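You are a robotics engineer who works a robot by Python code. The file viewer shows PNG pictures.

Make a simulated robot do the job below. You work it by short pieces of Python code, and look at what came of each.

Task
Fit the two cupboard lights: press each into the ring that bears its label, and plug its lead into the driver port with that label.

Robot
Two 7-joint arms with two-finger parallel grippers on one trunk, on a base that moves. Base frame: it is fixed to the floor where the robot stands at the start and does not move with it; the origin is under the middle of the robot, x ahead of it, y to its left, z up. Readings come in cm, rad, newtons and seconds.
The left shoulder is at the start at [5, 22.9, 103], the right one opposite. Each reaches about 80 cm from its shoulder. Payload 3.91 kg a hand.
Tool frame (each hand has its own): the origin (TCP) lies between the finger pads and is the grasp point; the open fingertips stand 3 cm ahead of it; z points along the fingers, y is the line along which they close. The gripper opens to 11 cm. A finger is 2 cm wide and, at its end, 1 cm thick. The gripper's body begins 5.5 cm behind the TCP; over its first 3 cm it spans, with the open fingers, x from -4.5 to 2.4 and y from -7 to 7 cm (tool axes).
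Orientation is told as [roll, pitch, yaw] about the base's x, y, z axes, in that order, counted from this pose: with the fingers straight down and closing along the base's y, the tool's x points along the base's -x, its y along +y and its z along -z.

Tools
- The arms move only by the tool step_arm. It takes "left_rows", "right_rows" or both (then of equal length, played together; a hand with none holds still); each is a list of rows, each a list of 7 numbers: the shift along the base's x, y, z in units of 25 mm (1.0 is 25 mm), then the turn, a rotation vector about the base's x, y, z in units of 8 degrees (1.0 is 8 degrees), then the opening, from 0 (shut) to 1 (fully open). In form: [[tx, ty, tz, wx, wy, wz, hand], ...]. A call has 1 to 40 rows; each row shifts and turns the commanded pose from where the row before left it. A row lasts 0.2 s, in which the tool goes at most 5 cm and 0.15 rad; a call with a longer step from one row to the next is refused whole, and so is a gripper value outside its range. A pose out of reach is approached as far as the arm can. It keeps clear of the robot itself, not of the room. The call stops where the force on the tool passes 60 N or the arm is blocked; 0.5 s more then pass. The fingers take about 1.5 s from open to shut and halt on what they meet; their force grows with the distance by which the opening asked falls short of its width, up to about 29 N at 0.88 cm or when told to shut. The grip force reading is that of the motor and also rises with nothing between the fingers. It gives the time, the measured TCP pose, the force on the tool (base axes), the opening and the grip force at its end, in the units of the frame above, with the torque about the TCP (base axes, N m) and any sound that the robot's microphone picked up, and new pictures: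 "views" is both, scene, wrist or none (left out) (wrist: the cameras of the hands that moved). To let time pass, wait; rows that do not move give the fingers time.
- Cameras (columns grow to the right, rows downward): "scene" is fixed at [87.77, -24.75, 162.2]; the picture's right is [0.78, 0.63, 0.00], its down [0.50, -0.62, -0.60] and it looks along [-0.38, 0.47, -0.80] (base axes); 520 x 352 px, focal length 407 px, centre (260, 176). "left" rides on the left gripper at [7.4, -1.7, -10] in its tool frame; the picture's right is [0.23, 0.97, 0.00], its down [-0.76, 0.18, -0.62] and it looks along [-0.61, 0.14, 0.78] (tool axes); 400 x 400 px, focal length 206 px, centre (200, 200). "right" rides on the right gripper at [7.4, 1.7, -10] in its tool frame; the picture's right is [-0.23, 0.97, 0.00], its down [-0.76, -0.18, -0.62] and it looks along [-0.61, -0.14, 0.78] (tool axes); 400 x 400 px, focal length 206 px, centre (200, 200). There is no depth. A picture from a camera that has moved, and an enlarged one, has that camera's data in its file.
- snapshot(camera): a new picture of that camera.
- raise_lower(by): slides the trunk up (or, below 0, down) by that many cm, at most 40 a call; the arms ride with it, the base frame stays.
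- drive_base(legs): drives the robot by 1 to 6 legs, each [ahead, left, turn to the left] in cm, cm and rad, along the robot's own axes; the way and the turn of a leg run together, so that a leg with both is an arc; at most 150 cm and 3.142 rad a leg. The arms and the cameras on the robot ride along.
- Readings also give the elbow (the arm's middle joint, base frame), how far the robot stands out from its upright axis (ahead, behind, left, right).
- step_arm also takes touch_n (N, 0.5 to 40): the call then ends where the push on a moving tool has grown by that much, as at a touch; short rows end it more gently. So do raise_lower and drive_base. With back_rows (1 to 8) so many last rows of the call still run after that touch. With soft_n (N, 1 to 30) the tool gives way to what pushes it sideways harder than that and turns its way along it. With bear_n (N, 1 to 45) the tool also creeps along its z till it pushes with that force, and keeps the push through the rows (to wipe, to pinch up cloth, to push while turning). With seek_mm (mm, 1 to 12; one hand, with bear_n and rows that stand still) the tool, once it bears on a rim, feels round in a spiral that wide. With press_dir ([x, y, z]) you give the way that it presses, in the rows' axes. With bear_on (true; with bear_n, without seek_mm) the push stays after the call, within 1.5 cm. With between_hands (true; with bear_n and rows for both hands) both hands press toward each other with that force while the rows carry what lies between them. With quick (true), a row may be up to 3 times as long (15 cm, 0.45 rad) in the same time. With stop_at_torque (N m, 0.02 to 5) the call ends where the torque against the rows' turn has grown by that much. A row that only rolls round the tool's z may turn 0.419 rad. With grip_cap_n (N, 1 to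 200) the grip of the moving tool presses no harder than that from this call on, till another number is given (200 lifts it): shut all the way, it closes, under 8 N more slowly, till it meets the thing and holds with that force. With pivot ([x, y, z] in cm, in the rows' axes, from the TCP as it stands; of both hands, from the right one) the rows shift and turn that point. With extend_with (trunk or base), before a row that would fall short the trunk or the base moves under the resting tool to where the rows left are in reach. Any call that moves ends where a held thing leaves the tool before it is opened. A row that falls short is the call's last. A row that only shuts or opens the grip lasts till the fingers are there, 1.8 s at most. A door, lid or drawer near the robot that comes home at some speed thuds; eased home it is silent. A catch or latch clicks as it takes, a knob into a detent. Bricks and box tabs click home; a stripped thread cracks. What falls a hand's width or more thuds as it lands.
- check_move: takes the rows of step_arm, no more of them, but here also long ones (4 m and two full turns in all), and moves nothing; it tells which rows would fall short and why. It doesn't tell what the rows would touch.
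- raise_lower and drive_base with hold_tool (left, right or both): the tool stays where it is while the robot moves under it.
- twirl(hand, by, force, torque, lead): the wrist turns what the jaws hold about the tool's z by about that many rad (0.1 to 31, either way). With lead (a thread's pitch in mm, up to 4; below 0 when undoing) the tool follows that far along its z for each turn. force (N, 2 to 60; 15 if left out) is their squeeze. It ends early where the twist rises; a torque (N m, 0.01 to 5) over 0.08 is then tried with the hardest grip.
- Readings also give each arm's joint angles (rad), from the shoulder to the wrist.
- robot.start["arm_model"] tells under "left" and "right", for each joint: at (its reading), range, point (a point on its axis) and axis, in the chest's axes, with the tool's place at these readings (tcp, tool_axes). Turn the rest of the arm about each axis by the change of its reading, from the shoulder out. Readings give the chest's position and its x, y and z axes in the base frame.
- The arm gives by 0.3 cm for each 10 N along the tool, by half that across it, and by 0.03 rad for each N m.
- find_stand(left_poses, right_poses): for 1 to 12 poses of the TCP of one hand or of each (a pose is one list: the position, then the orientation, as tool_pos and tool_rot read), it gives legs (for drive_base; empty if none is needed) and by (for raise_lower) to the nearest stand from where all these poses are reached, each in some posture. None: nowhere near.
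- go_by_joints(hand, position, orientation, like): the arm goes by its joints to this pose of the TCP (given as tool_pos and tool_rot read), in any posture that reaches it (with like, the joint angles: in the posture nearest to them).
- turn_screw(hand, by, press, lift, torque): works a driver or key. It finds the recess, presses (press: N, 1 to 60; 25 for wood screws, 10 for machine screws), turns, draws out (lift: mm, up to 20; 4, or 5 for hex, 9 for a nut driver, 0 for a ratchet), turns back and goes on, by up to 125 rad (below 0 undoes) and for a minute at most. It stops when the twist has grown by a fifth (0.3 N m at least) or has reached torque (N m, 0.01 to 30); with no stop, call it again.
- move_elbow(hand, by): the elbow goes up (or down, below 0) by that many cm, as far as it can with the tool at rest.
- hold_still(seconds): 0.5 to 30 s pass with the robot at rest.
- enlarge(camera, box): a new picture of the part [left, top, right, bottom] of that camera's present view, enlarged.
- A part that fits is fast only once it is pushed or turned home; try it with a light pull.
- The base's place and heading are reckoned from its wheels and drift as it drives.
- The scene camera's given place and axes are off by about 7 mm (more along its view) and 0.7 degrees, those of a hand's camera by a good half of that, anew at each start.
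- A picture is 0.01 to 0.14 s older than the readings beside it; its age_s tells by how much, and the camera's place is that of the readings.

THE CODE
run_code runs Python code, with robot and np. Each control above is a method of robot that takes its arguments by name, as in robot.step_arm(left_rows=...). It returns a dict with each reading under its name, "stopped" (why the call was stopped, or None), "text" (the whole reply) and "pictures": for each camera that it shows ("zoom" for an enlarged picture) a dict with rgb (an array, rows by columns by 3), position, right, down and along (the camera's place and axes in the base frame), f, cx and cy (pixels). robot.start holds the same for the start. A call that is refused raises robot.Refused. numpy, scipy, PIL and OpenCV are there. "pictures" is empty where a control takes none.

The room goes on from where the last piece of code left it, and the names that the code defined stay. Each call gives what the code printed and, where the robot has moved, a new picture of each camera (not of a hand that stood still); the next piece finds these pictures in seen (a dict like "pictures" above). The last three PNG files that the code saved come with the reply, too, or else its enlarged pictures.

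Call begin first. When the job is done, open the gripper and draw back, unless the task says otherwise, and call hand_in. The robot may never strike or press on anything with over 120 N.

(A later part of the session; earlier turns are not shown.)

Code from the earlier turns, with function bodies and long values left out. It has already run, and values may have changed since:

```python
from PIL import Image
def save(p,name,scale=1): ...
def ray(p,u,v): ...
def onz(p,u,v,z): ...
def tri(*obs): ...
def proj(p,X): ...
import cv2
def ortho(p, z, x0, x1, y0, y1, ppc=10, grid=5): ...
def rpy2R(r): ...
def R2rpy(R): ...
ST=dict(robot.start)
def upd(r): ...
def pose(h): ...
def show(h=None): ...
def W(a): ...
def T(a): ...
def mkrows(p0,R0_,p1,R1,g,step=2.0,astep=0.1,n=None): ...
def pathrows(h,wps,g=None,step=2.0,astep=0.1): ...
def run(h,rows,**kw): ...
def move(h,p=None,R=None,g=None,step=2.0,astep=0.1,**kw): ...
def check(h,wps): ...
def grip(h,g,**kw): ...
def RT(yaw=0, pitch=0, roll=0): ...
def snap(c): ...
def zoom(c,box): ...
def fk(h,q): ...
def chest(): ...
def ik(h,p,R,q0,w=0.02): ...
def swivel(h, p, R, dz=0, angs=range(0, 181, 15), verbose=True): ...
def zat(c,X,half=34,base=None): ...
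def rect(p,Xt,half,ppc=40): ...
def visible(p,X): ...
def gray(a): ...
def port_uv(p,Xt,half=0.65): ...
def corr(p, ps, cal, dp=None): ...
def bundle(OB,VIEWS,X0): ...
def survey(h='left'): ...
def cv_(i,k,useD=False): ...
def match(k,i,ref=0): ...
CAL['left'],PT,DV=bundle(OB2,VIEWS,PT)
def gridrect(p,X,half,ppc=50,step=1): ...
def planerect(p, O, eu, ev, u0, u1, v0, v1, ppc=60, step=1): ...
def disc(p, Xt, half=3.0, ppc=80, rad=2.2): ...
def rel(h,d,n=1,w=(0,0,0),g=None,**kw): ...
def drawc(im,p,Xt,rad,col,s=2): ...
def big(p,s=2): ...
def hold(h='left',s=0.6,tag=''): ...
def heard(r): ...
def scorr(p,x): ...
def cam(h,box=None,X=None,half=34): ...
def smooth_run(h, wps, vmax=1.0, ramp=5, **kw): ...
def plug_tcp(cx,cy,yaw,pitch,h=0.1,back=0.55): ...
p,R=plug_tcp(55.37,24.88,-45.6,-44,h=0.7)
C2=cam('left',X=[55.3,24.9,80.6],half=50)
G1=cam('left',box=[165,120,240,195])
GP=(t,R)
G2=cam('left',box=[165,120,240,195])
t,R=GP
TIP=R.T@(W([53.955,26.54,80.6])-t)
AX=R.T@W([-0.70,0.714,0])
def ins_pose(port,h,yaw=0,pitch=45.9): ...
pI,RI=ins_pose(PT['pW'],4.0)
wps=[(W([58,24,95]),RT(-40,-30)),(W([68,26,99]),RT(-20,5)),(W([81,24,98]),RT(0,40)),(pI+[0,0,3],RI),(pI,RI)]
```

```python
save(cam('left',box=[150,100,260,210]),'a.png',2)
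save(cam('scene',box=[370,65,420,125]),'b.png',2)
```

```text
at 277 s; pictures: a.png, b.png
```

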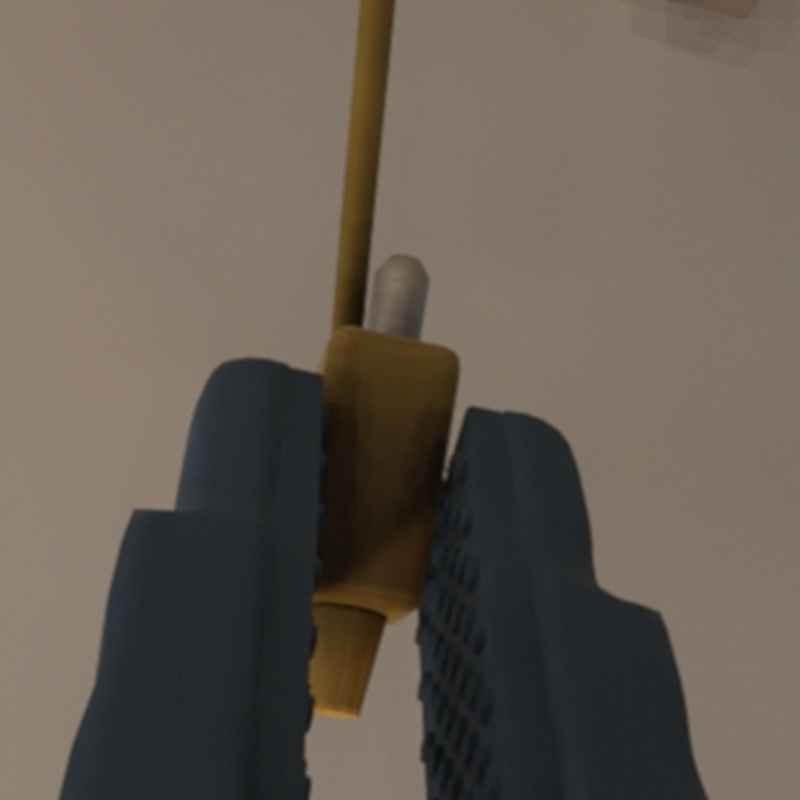

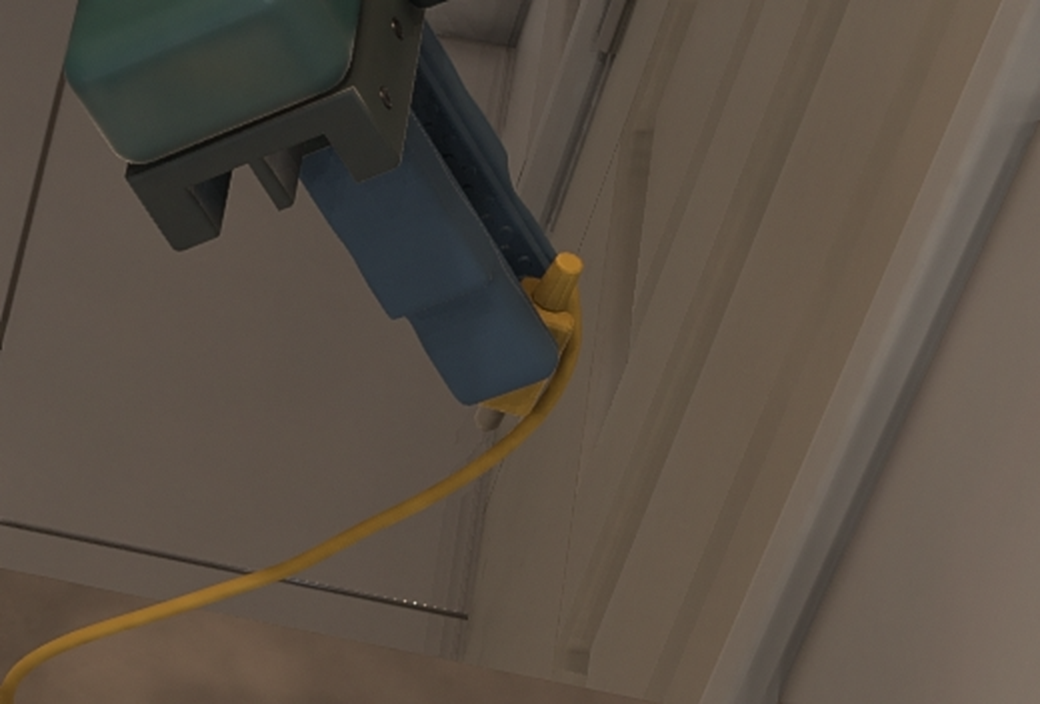

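```python
RI=RT(10,45.9)
wps=[(W([86.5,25,95]),RI),(W([86.5,25,87.5]),RI)]
check('left',wps)
r=smooth_run('left',wps,vmax=0.8,ramp=3,touch_n=6); hold(); show('left')
save(cam('scene',box=[320,70,440,190]),'c.png',2)
```

```text
4 every row is in reach
 T [86.57 24.93 87.43] F [-0.02 -0.04  0.1 ] M [ 0.03 -0.05  0.02] open 1.17 []
left pos [70.54 56.04 87.43] rot [  0.3 -46.   32.8] F [-0.7, 0.0, -0.4] M [0.05, -0.03, 0.02] open 1.17 gf 29.2 elb [31.38, 42.56, 110.33] q [ 1.34  0.8  -1.7   1.03  0.99 -0.57  0.81]
stopped: None t 284.2
at 284 s; pictures: scene, left, c.png
```

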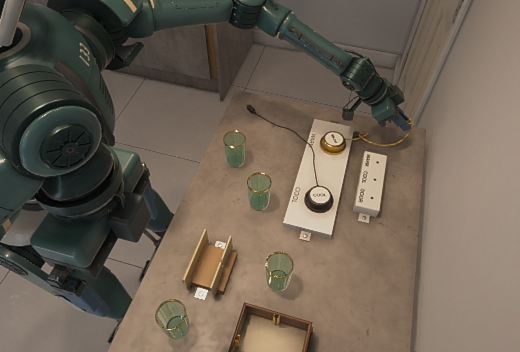

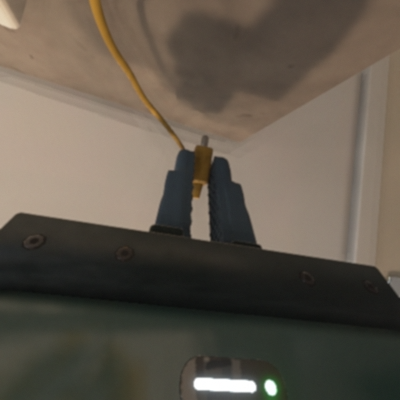

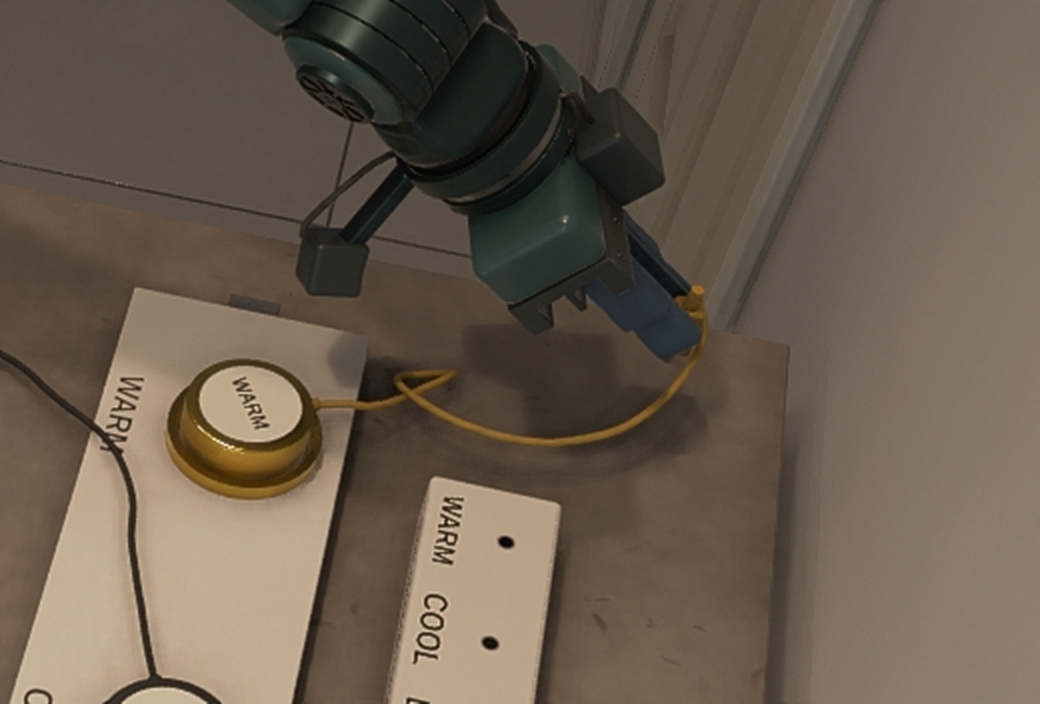

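```python
r=smooth_run('left',[(W([88,20,89]),RI),(W([87.5,12,89.5]),RI)],vmax=0.6,ramp=3,touch_n=6); hold(); show('left')
save(cam('scene',box=[320,90,440,210]),'c.png',2)
```

```text
T [87.45 12.03 89.67] F [ 0.2  -0.04 -0.1 ] M [ 0.01  0.02 -0.04] open 1.17 []
left pos [76.27 44.45 89.67] rot [ -0.5 -46.1  32.3] F [0.2, -0.1, -0.1] M [0.0, 0.02, -0.04] open 1.17 gf 29.0 elb [35.86, 39.89, 110.98] q [ 1.38  0.63 -1.69  1.16  0.79 -0.78  1.11]
stopped: None t 291.1
at 291 s; pictures: scene, left, c.png
```

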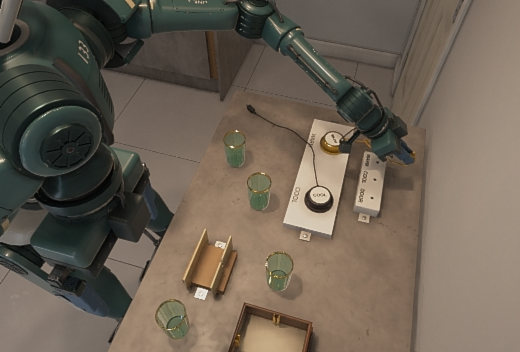

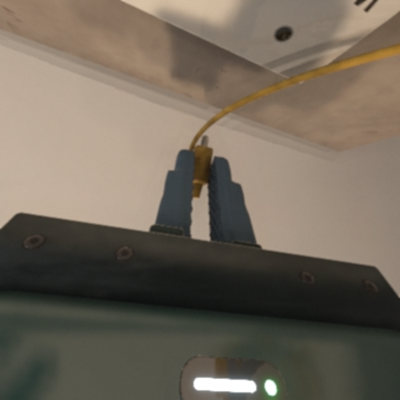

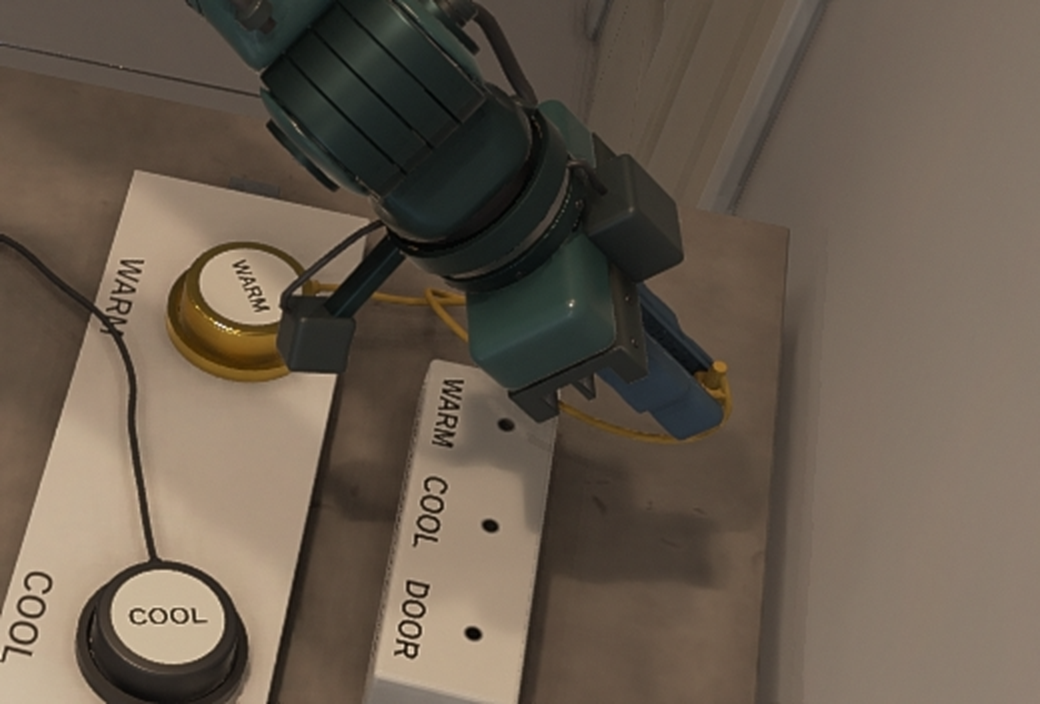

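```python
pI,RI=ins_pose(PT['pW'],3.0,yaw=10); print(T(pI))
r=smooth_run('left',[(pI,RI)],vmax=0.5,ramp=3,touch_n=6); hold(); show('left')
save(cam('scene',box=[335,110,415,190]),'c.png',2)
save(cam('left',box=[120,50,300,230]),'a.png',2)
```

```text
[80.71 12.65 90.25]
 T [80.73 12.65 90.02] F [ 0.55 -0.21 -0.18] M [-0.01 -0.02  0.01] open 1.17 []
left pos [69.82 42.46 90.02] rot [  0.1 -45.7  32.3] F [0.5, 0.0, 0.6] M [0.0, -0.02, 0.01] open 1.17 gf 29.1 elb [30.45, 42.48, 111.59] q [ 1.39  0.83 -1.71  1.54  0.66 -0.91  1.29]
stopped: None t 295.4
at 295 s; pictures: scene, left, c.png, a.png
```

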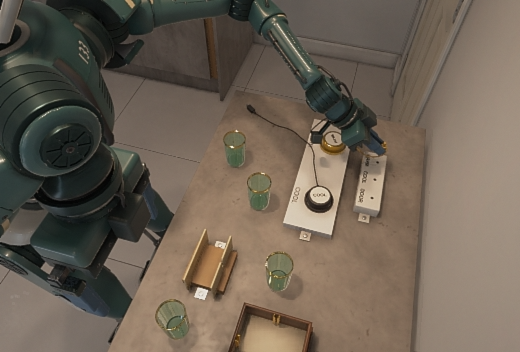

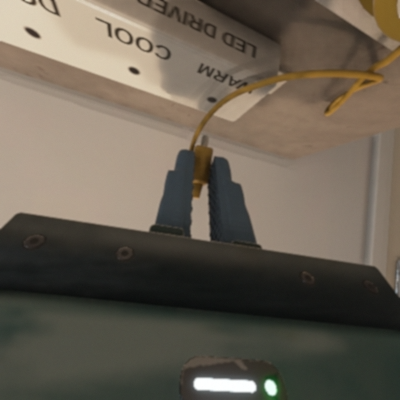

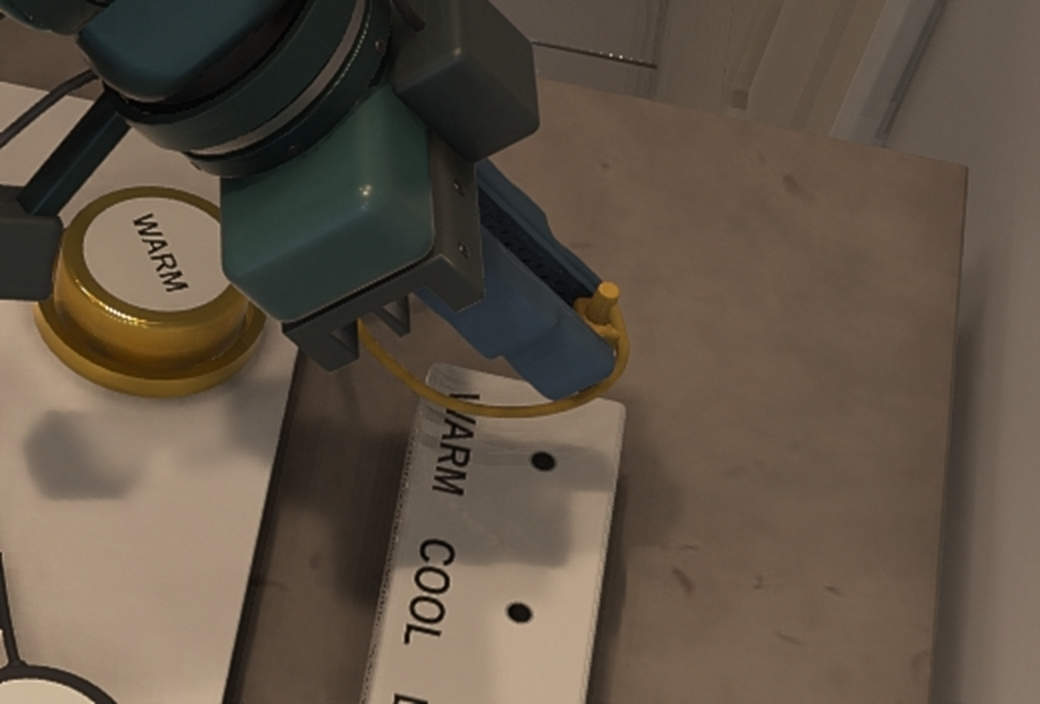

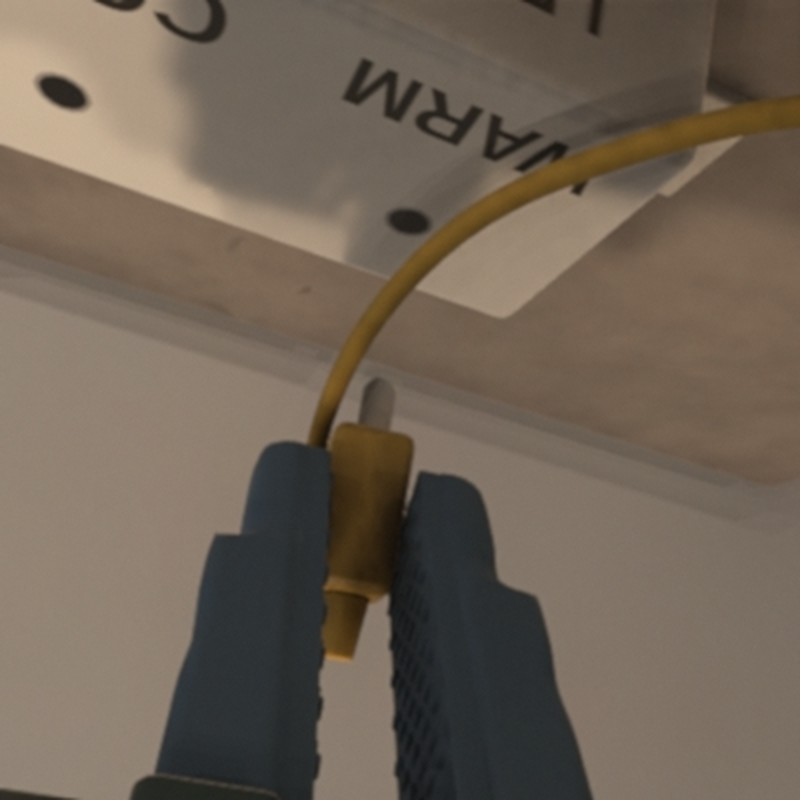

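```python
PW=PT['pW']
wps=[ins_pose(PW+[0,-1,0],10,yaw=10),ins_pose(PW+[-1,-3,0],18,yaw=35),ins_pose(PW+[-1,-4,0],18,yaw=70)]
check('left',wps+[ins_pose(PW,-1,yaw=70)])
r=smooth_run('left',wps,vmax=0.8,ramp=3,touch_n=4); hold(); show('left')
save(cam('scene',box=[310,70,440,200]),'c.png',2)
save(cam('left',box=[100,0,330,230]),'a.png',2)
```

```text
11 every row is in reach
 T [ 81.2   6.9 105.5] F [ 0.08  0.13 -0.3 ] M [-0.05  0.02  0.05] open 1.17 []
left pos [ 72.44  37.32 105.5 ] rot [  0.4 -45.7  92.5] F [0.1, -0.5, 0.1] M [-0.05, 0.0, 0.05] open 1.17 gf 29.1 elb [44.07, 31.71, 117.75] q [ 1.63  0.26 -1.58  0.99  0.86 -1.87  1.82]
stopped: None t 304.7
at 305 s; pictures: scene, left, c.png, a.png
```

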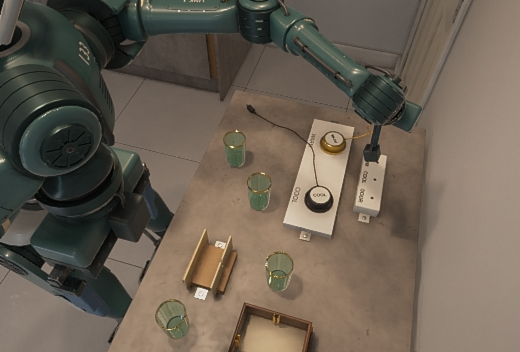

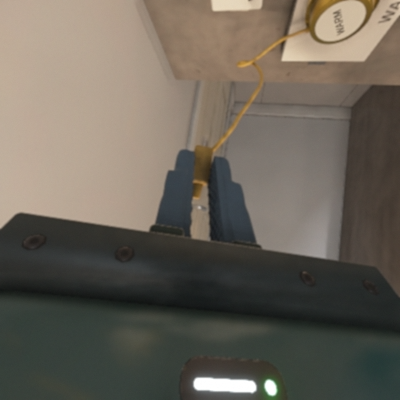

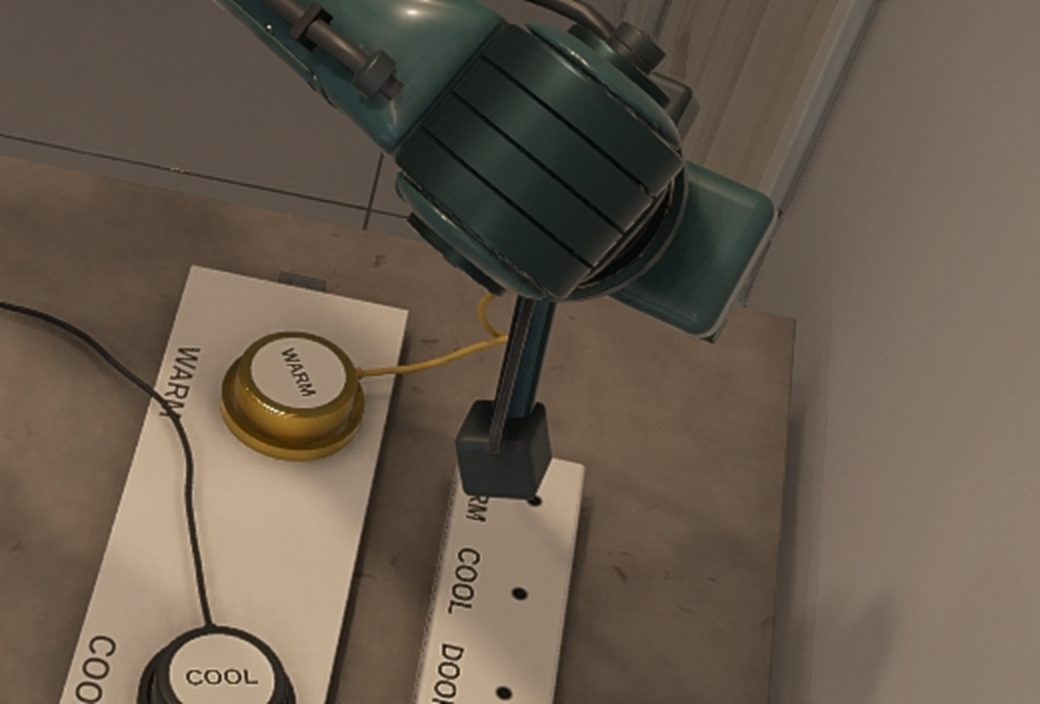

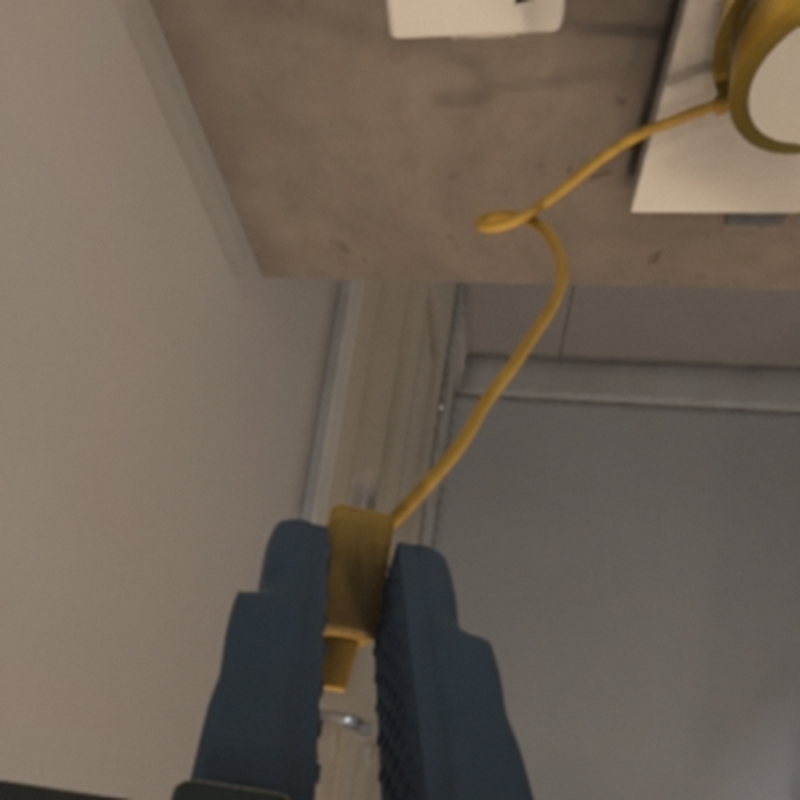

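```python
r=smooth_run('left',[ins_pose(PW+[0,-4,0],8,yaw=70),ins_pose(PW+[0,-1,0],4,yaw=70)],vmax=0.7,ramp=3,touch_n=4)
r=smooth_run('left',[ins_pose(PW,2.5,yaw=70)],vmax=0.4,ramp=2,touch_n=4); hold(); show('left')
save(cam('scene',box=[310,100,440,230]),'c.png',2)
save(cam('left',box=[120,50,300,230]),'a.png',2)
```

```text
T [82.27 10.96 89.98] F [ 0.07 -0.14 -0.1 ] M [-0.01  0.    0.  ] open 1.17 []
left pos [71.89 41.48 89.98] rot [ -0.5 -46.1  92.8] F [0.3, 0.1, 0.1] M [-0.01, 0.0, 0.0] open 1.17 gf 28.7 elb [43.36, 32.5, 110.26] q [ 1.4   0.28 -1.7   0.89  0.78 -1.59  1.93]
stopped: None t 314.0
at 314 s; pictures: scene, left, c.png, a.png
```

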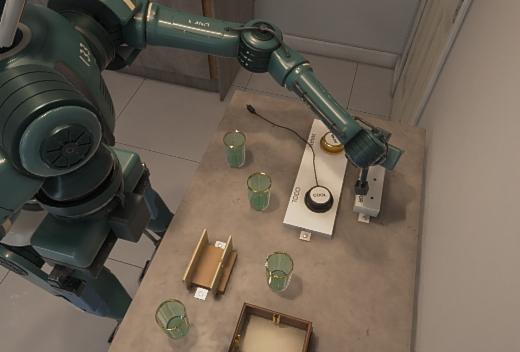

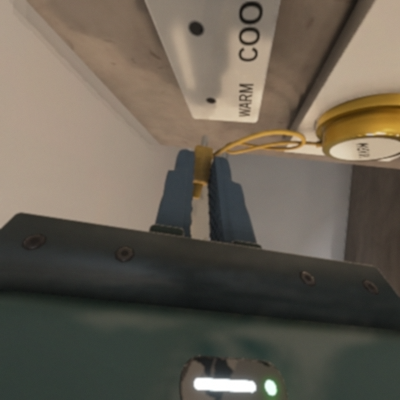

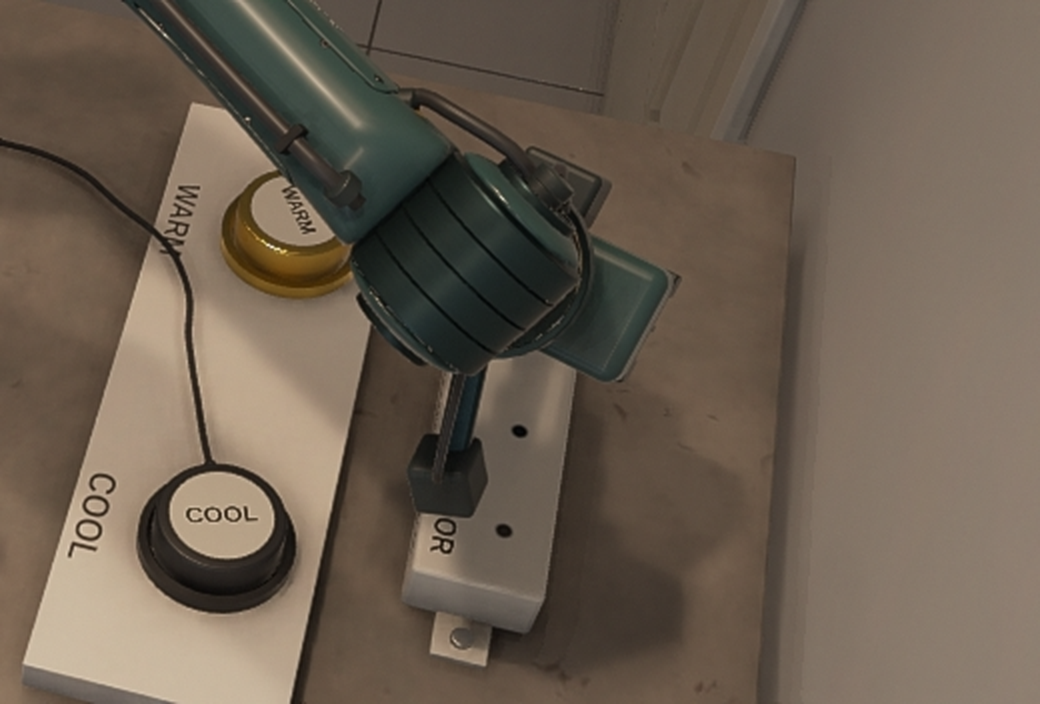

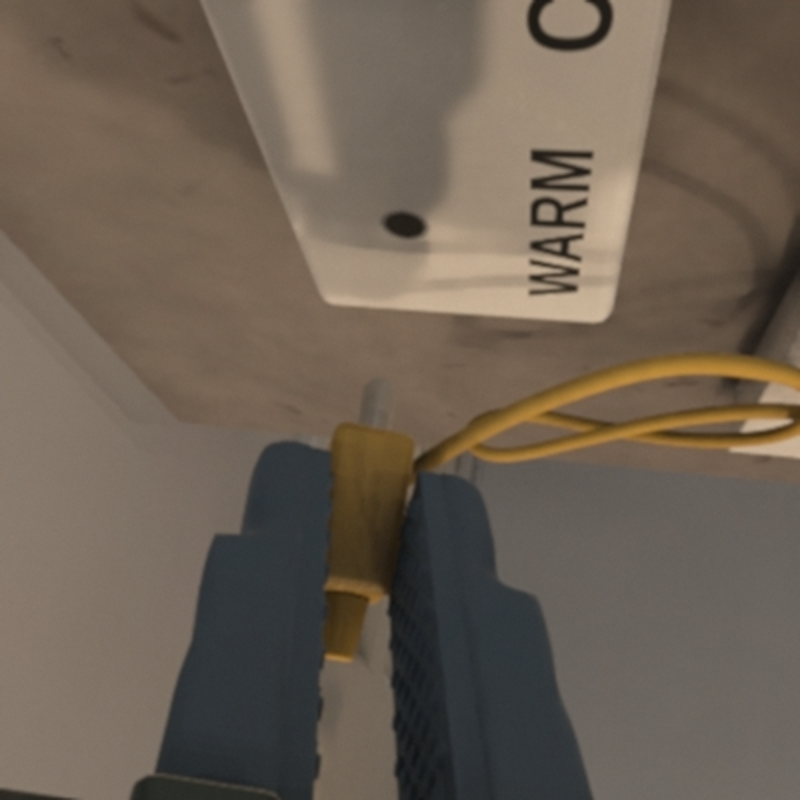

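```python
def aim(portkey,other=None,show_=True):
    t,R=pose('left'); base=snap('left')
    pz=cam('left',box=[170,95,240,165])
    # camera pose tied to the tool reading
    nomR=np.stack([np.array(G1[a]) for a in('right','down','along')],1)
    cR=R@(GP[1].T@nomR); cp=t+R@(GP[1].T@(G1['position']-GP[0]))
    def tie(p):
        q=dict(p); q['position']=cp; q['right'],q['down'],q['along']=cR.T; return q
    q=tie(pz); qb=tie(cam('left',box=[140,0,280,140]))
    uv,dia=port_uv(q,PT[portkey]); P=T(onz(q,*uv,PT[portkey][2]))
    tip=T(t+R@TIP); print('port seen',P,'dia',round(dia,3),'known',PT[portkey],'tip',tip,'axis',T(R@AX))
    if other:
        uv2,d2=port_uv(qb,PT[other]); P2=T(onz(qb,*uv2,PT[other][2])); print('other',P2,'spacing',np.linalg.norm(P2-P))
    im=big(q)
    for X,c in ((tip,(255,0,0)),([tip[0],tip[1],PT[portkey][2]],(0,255,0))):
        u,v=proj(q,W(X))*2; cv2.drawMarker(im,(int(u),int(v)),c,0,16,1)
    drawc(im,q,[tip[0],tip[1],PT[portkey][2]],0.28,(0,255,0))
    Image.fromarray(im).save('a.png'); return P,tip
aim('pW','pC')
r=smooth_run('left',[ins_pose(PW,0.6,yaw=70)],vmax=0.3,ramp=2,touch_n=3); hold()
P,tip=aim('pW','pC')
```

```text
port seen [83.11 13.27 83.07] dia 0.659 known [83.04 13.06 83.07] tip [83.11 13.18 85.81] axis [ 0.01  0.   -1.  ]
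other [83.02  7.73 83.07] spacing 5.535470956420533
 T [82.02 10.83 87.62] F [ 0.14 -0.14  0.18] M [ 0.03 -0.01  0.  ] open 1.17 []
port seen [82.87 13.31 83.07] dia 0.668 known [83.04 13.06 83.07] tip [82.83 13.05 83.45] axis [ 0.  0. -1.]
other [82.79  7.73 83.07] spacing 5.5759661446432
at 317 s; pictures: scene, left, a.png
```

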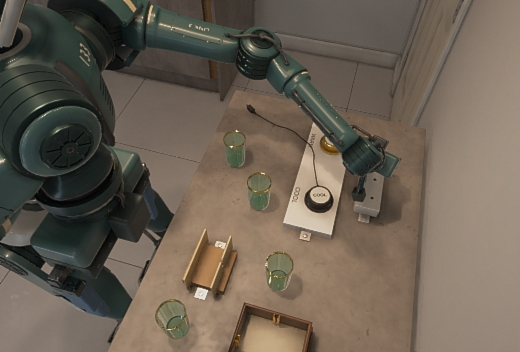

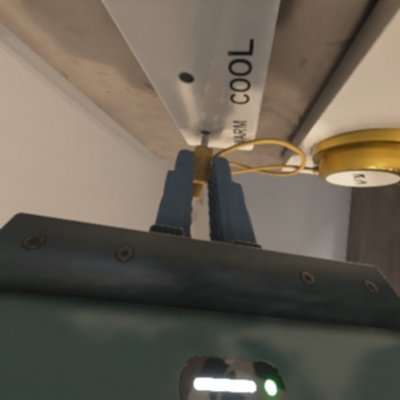

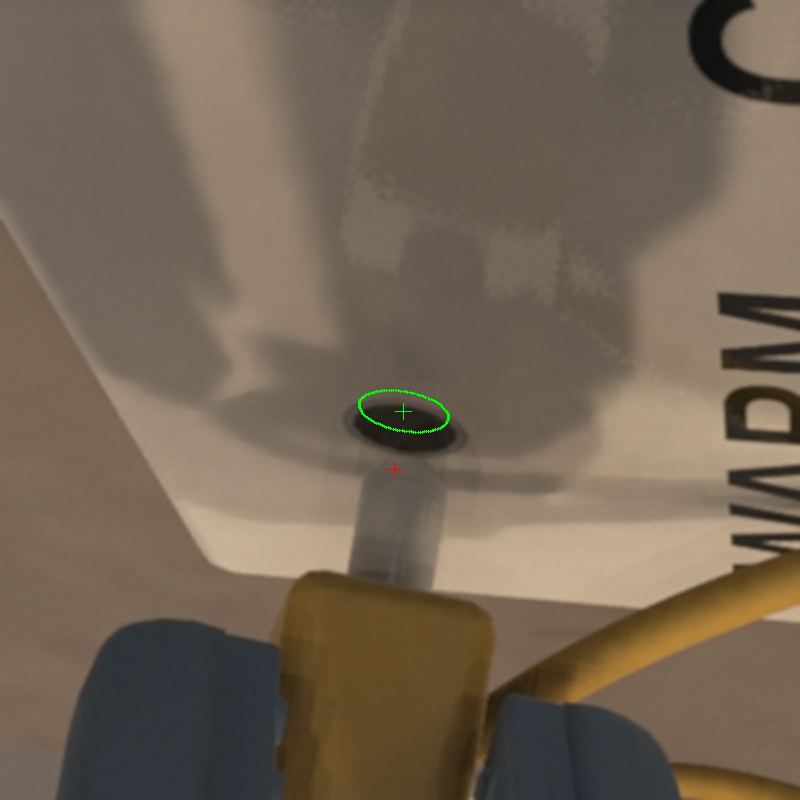

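```python
r=rel('left',[0.03,0.05,-0.1],1)
r=rel('left',[0,0,-1.6],20,touch_n=6); heard(r); print(T(r['left_force'])); r=hold(); heard(r)
t,R=pose('left'); print('tip',T(t+R@TIP))
save(cam('left',box=[170,110,240,180]),'a.png',2)
```

```text
STOP stopped in row 12 (left hand): the force on the tool changed by as much as was asked; the commanded pose now lies on the row's line, as far along as the tool got
[ 0.86 -0.79  0.5 ]
 T [82.27 10.86 87.05] F [ 0.68 -0.83  0.35] M [-0.03 -0.03 -0.05] open 1.17 []
tip [83.1  13.06 82.87]
at 321 s; pictures: scene, left, a.png
```

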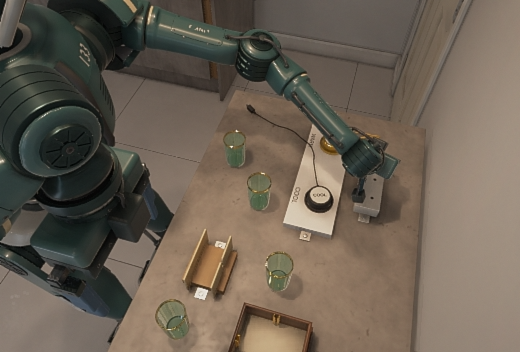

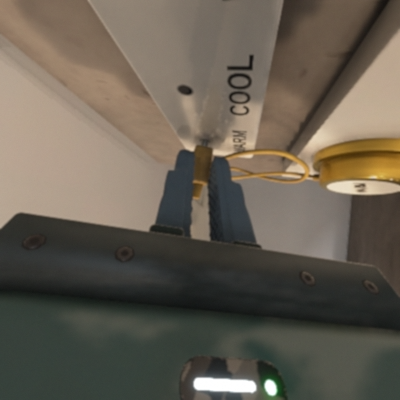

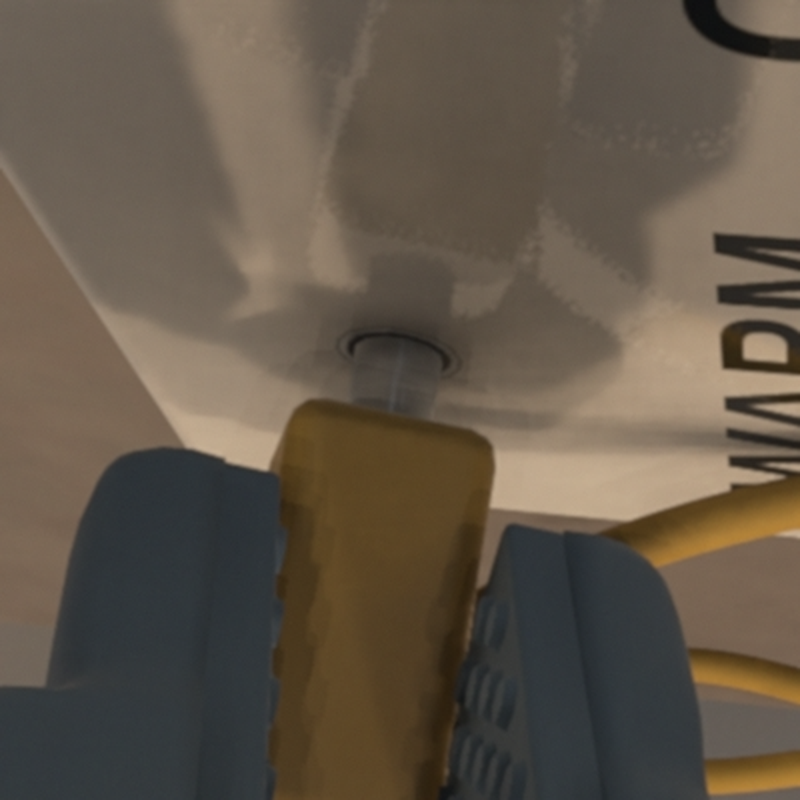

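```python
def push(h='left',fmax=18,n=14,dz=0.15):
    for i in range(n):
        F=T(ST.get(h+'_mean force',ST[h+'_force'])); dxy=np.clip(F[:2]*0.008,-0.03,0.03)
        r=rel(h,[dxy[0],dxy[1],-dz],1); heard(r); r=upd(robot.hold_still(seconds=0.5)); heard(r)
        t,R=pose(h); F=T(r[h+'_mean force']); print(i,'tip',T(t+R@TIP),'F',F,'M',T(r[h+'_moment']))
        if F[2]>fmax: break
push(fmax=14)
save(cam('left',box=[170,110,240,180]),'a.png',2)
```

```text
0 tip [83.1  13.07 82.87] F [ 0.52 -1.17  1.82] M [ 0.01 -0.01 -0.04]
1 tip [83.1  13.05 82.87] F [-0.    0.02  6.47] M [ 0.13 -0.03  0.04]
2 tip [83.1  13.06 82.85] F [-0.03 -0.18  6.96] M [ 0.19 -0.04  0.01]
3 tip [83.02 13.06 82.72] F [-0.83  0.44  9.86] M [ 0.23 -0.03  0.01]
4 tip [83.02 13.07 82.69] F [-0.86  0.11  9.96] M [ 0.24 -0.04  0.  ]
    heard: snap
5 tip [83.   13.17 82.38] F [-2.98 -0.02  7.93] M [0.18 0.04 0.07]
6 tip [82.96 13.15 82.33] F [-1.58  0.14  8.9 ] M [ 0.2  -0.05  0.03]
7 tip [82.96 13.16 82.34] F [-1.6   0.76 10.78] M [0.26 0.   0.02]
8 tip [82.95 13.16 82.34] F [-2.52 -0.11 14.12] M [ 0.32 -0.    0.05]
at 329 s; pictures: scene, left, a.png
```

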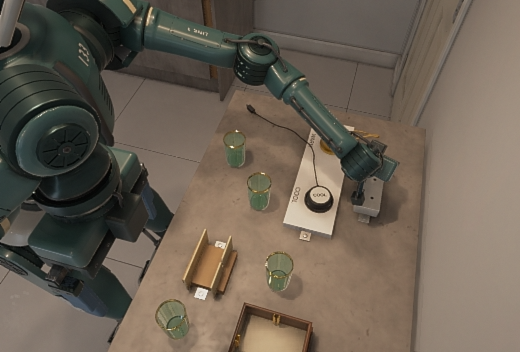

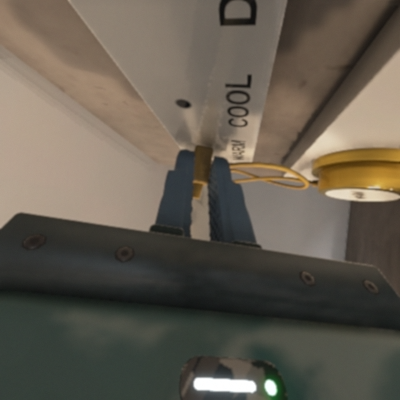

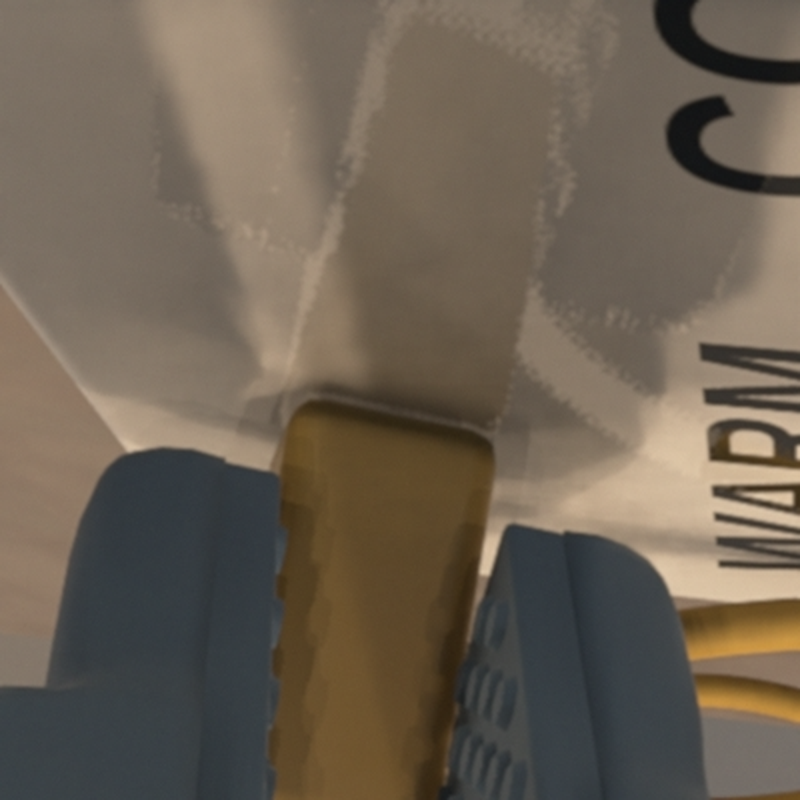

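```python
push(fmax=17,n=2)
def ease(h='left'):
    for i in range(8):
        F=T(ST.get(h+'_mean force',ST[h+'_force']))
        if F[2]<3.5 and np.linalg.norm(F[:2])<2: break
        dz=np.clip((F[2]-2)*0.035,0,0.25); dxy=np.clip(F[:2]*0.015,-0.05,0.05)
        r=rel(h,[dxy[0],dxy[1],dz],1); heard(r); r=hold(h,0.5,'ease'); heard(r)
ease()
r=grip('left',0.26); heard(r); r=hold(tag='open'); heard(r)
save(cam('left',box=[160,100,260,200]),'a.png',2)
t,R=pose('left')
r=move('left',t-4.5*R[:,2]+[0,0,0.7],None,step=0.5,touch_n=3); heard(r); r=hold(); heard(r)
save(cam('left',box=[140,50,300,210]),'b.png',2)
```

```text
0 tip [82.97 13.17 82.34] F [-0.64  0.85 16.24] M [ 0.4  -0.05  0.01]
1 tip [82.95 13.17 82.33] F [-3.58  0.   18.41] M [ 0.42 -0.03  0.02]
ease T [82.1  10.88 86.46] F [ 0.22  1.37 13.61] M [ 0.36 -0.06  0.03] open 1.17 []
ease T [82.12 10.89 86.47] F [-1.26  0.23 10.12] M [ 0.27 -0.03  0.04] open 1.17 []
ease T [82.12 10.92 86.49] F [ 0.15 -0.83  5.08] M [ 0.15 -0.09  0.  ] open 1.17 []
ease T [82.12 10.92 86.49] F [0.28 0.42 4.  ] M [ 0.12 -0.03  0.  ] open 1.17 []
ease T [82.12 10.92 86.49] F [-0.2 -0.1  3.9] M [ 0.12 -0.02  0.04] open 1.17 []
ease T [82.11 10.93 86.49] F [2.63 0.85 1.72] M [ 0.11 -0.09 -0.03] open 1.17 []
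ease T [82.11 10.93 86.49] F [2.31 0.52 2.3 ] M [ 0.1  -0.11 -0.04] open 1.17 []
ease T [82.12 10.93 86.5 ] F [0.72 0.12 2.33] M [ 0.1  -0.06 -0.02] open 1.17 []
open T [82.11 10.91 86.45] F [-0.38 -0.19 -0.1 ] M [ 0.01 -0.02  0.  ] open 2.87 []
 T [81.03  7.92 90.22] F [-0.35  0.12  0.25] M [-0.01 -0.03 -0.01] open 2.87 []
at 343 s; pictures: scene, left, a.png, b.png
```

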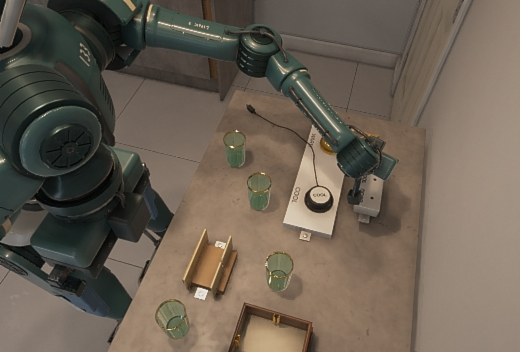

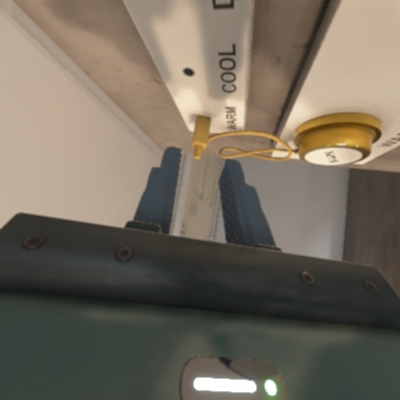

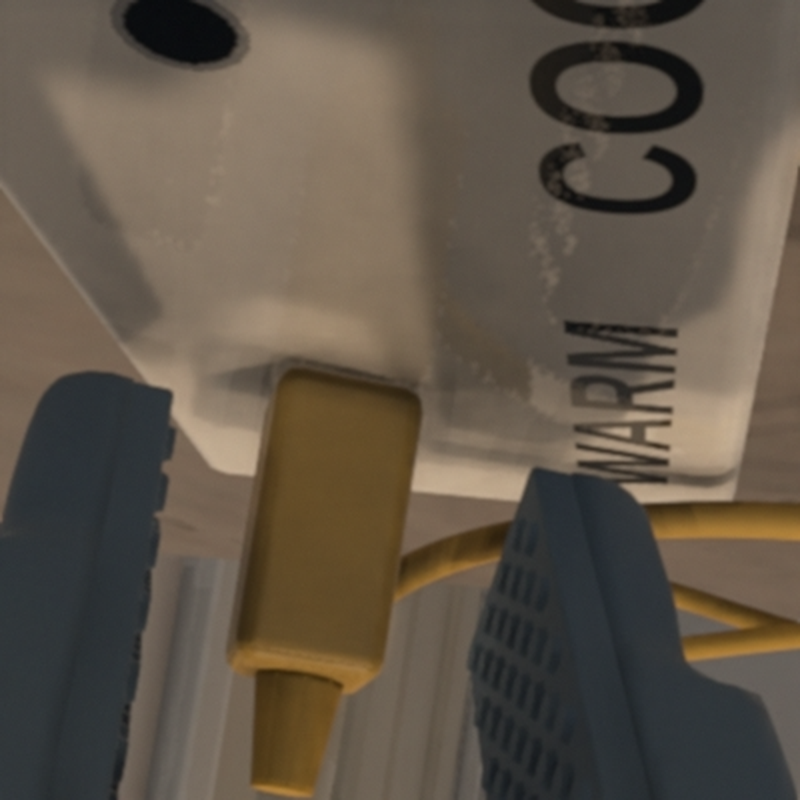

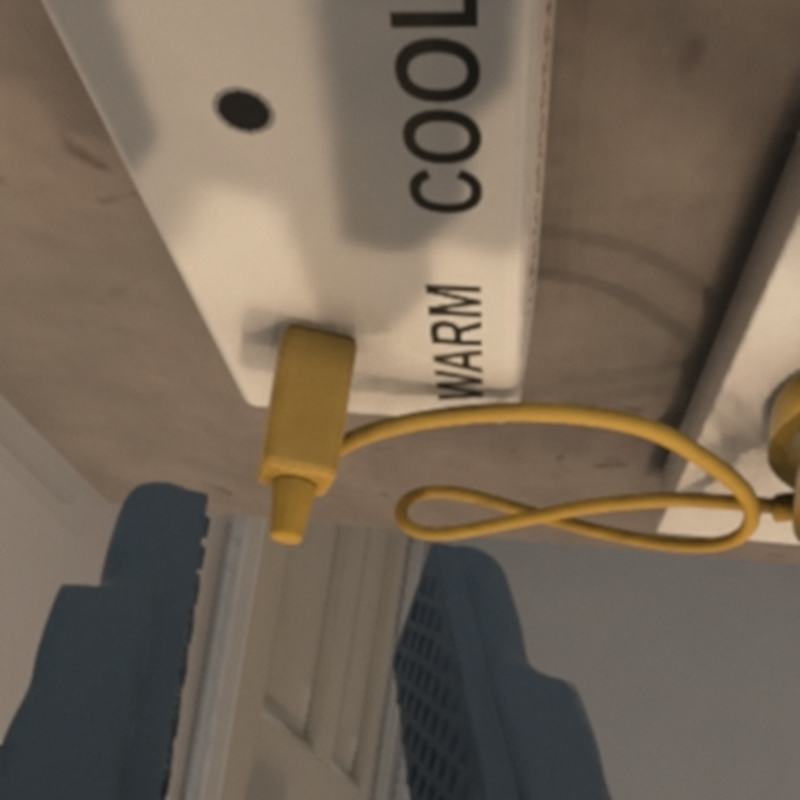

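```python
wps=[(W([77,6,99]),RT(55,35)),(W([64,14,102]),RT(10,0)),(W([49,22.5,94]),RT(-37,-15))]
check('left',wps)
for dz in (0,4,8): swivel('left',W([48.2,23.7,83]),RT(-37,-44),dz=dz,angs=range(45,91,15))
r=smooth_run('left',wps,vmax=1.8,ramp=3); hold(); show('left')
C2=cam('left',X=[46.8,24.8,80.6],half=36); Image.fromarray(gridrect(C2,[46.8,24.8,81.2],3,130,0.5)).save('a.png')
save(cam('scene',box=[280,90,440,230]),'c.png',2)
```

```text
10 every row is in reach
d=41.8 60(z116):N-0.24 | 75(z111):N-0.15
d=43.8 60(z117):N-0.32 | 75(z112):N-0.21 | 90(z108):F-0.02
d=46.0 45(z121):N-0.06 | 60(z118):N-0.39 | 75(z114):N-0.26 | 90(z110):F-0.09
 T [48.95 22.47 94.05] F [-0.28  0.32 -0.05] M [-0.01  0.02 -0.01] open 2.87 []
left pos [36.69 39.43 94.05] rot [ -0.3  14.7 -14.4] F [0.4, 0.4, -0.3] M [-0.02, 0.01, -0.01] open 2.87 gf 0.1 elb [12.13, 44.91, 114.54] q [ 1.35  1.45 -1.44  2.13  1.51 -1.76  0.04]
stopped: None t 350.0
at 350 s; pictures: scene, left, a.png, c.png
```

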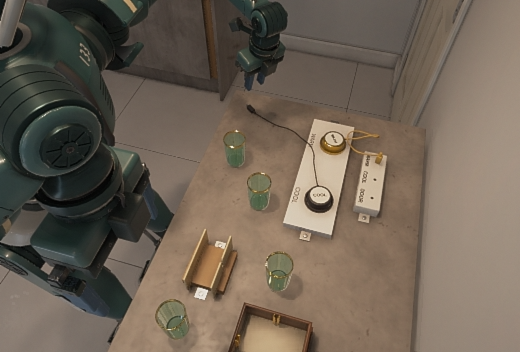

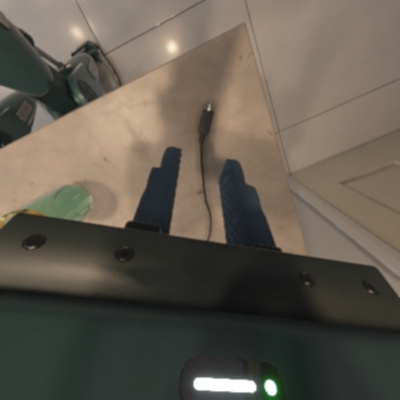

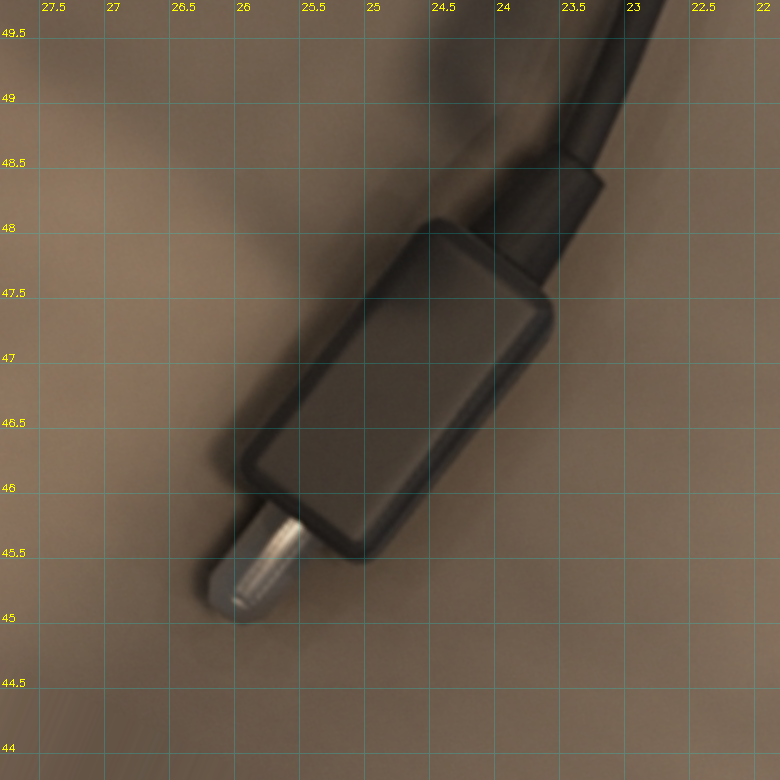

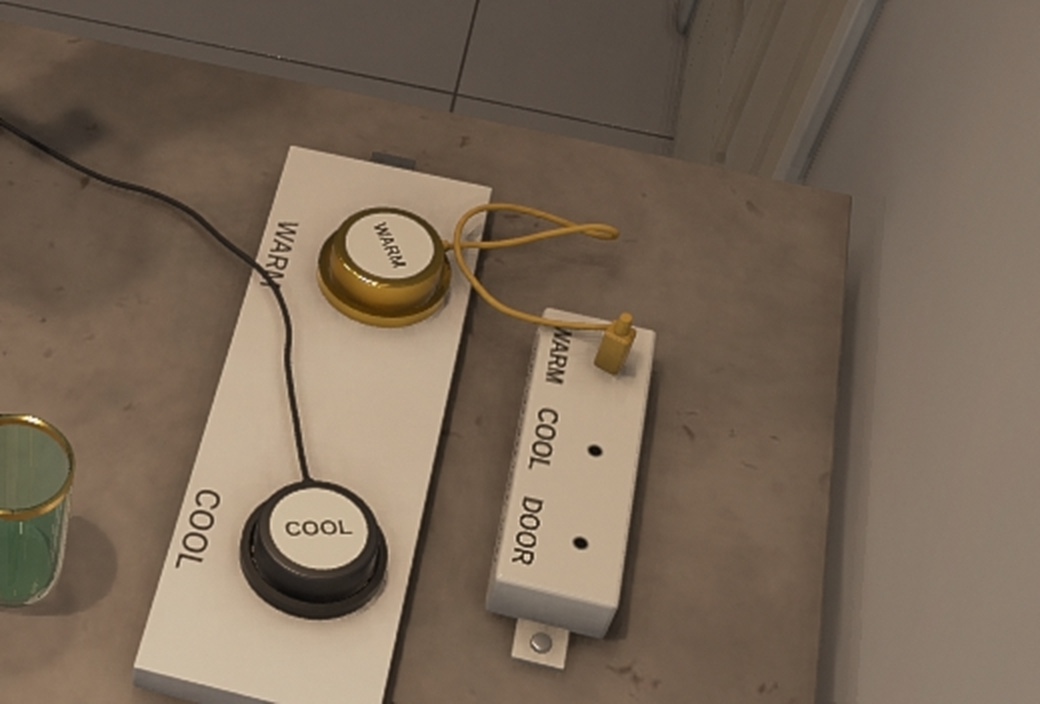

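```python
p,R=plug_tcp(46.8,24.75,-38.5,-44,h=2.5)
check('left',[(p+[0,0,4],R),(p,R),(p-[0,0,2.5],R)])
r=move('left',p+[0,0,4],R,g=0.3,step=1.5,astep=0.07)
r=move('left',p-[0,0,1.7],R,step=0.6,touch_n=4); hold(); show('left')
t,R=pose('left'); print('apex',T(t+3*R[:,2]-R[:,0]))
C2=cam('left',X=[46.8,24.75,80.6],half=50); save(C2,'b.png',2); Image.fromarray(gridrect(C2,[46.8,24.75,81.2],3,130,0.5)).save('a.png')
```

```text
4 every row is in reach
 T [48.37 23.52 83.62] F [ 0.05 -0.08  0.  ] M [-0.   -0.01  0.01] open 3.28 []
left pos [35.76 40.18 83.62] rot [  0.2  44.1 -15.6] F [0.4, 0.8, 0.2] M [0.0, -0.01, 0.01] open 3.28 gf 0.1 elb [23.59, 45.2, 112.1] q [ 1.46  1.06 -2.01  1.79  1.47 -1.83  0.12]
stopped: None t 355.3
apex [47.3  24.38 80.77]
at 355 s; pictures: scene, left, b.png, a.png
```

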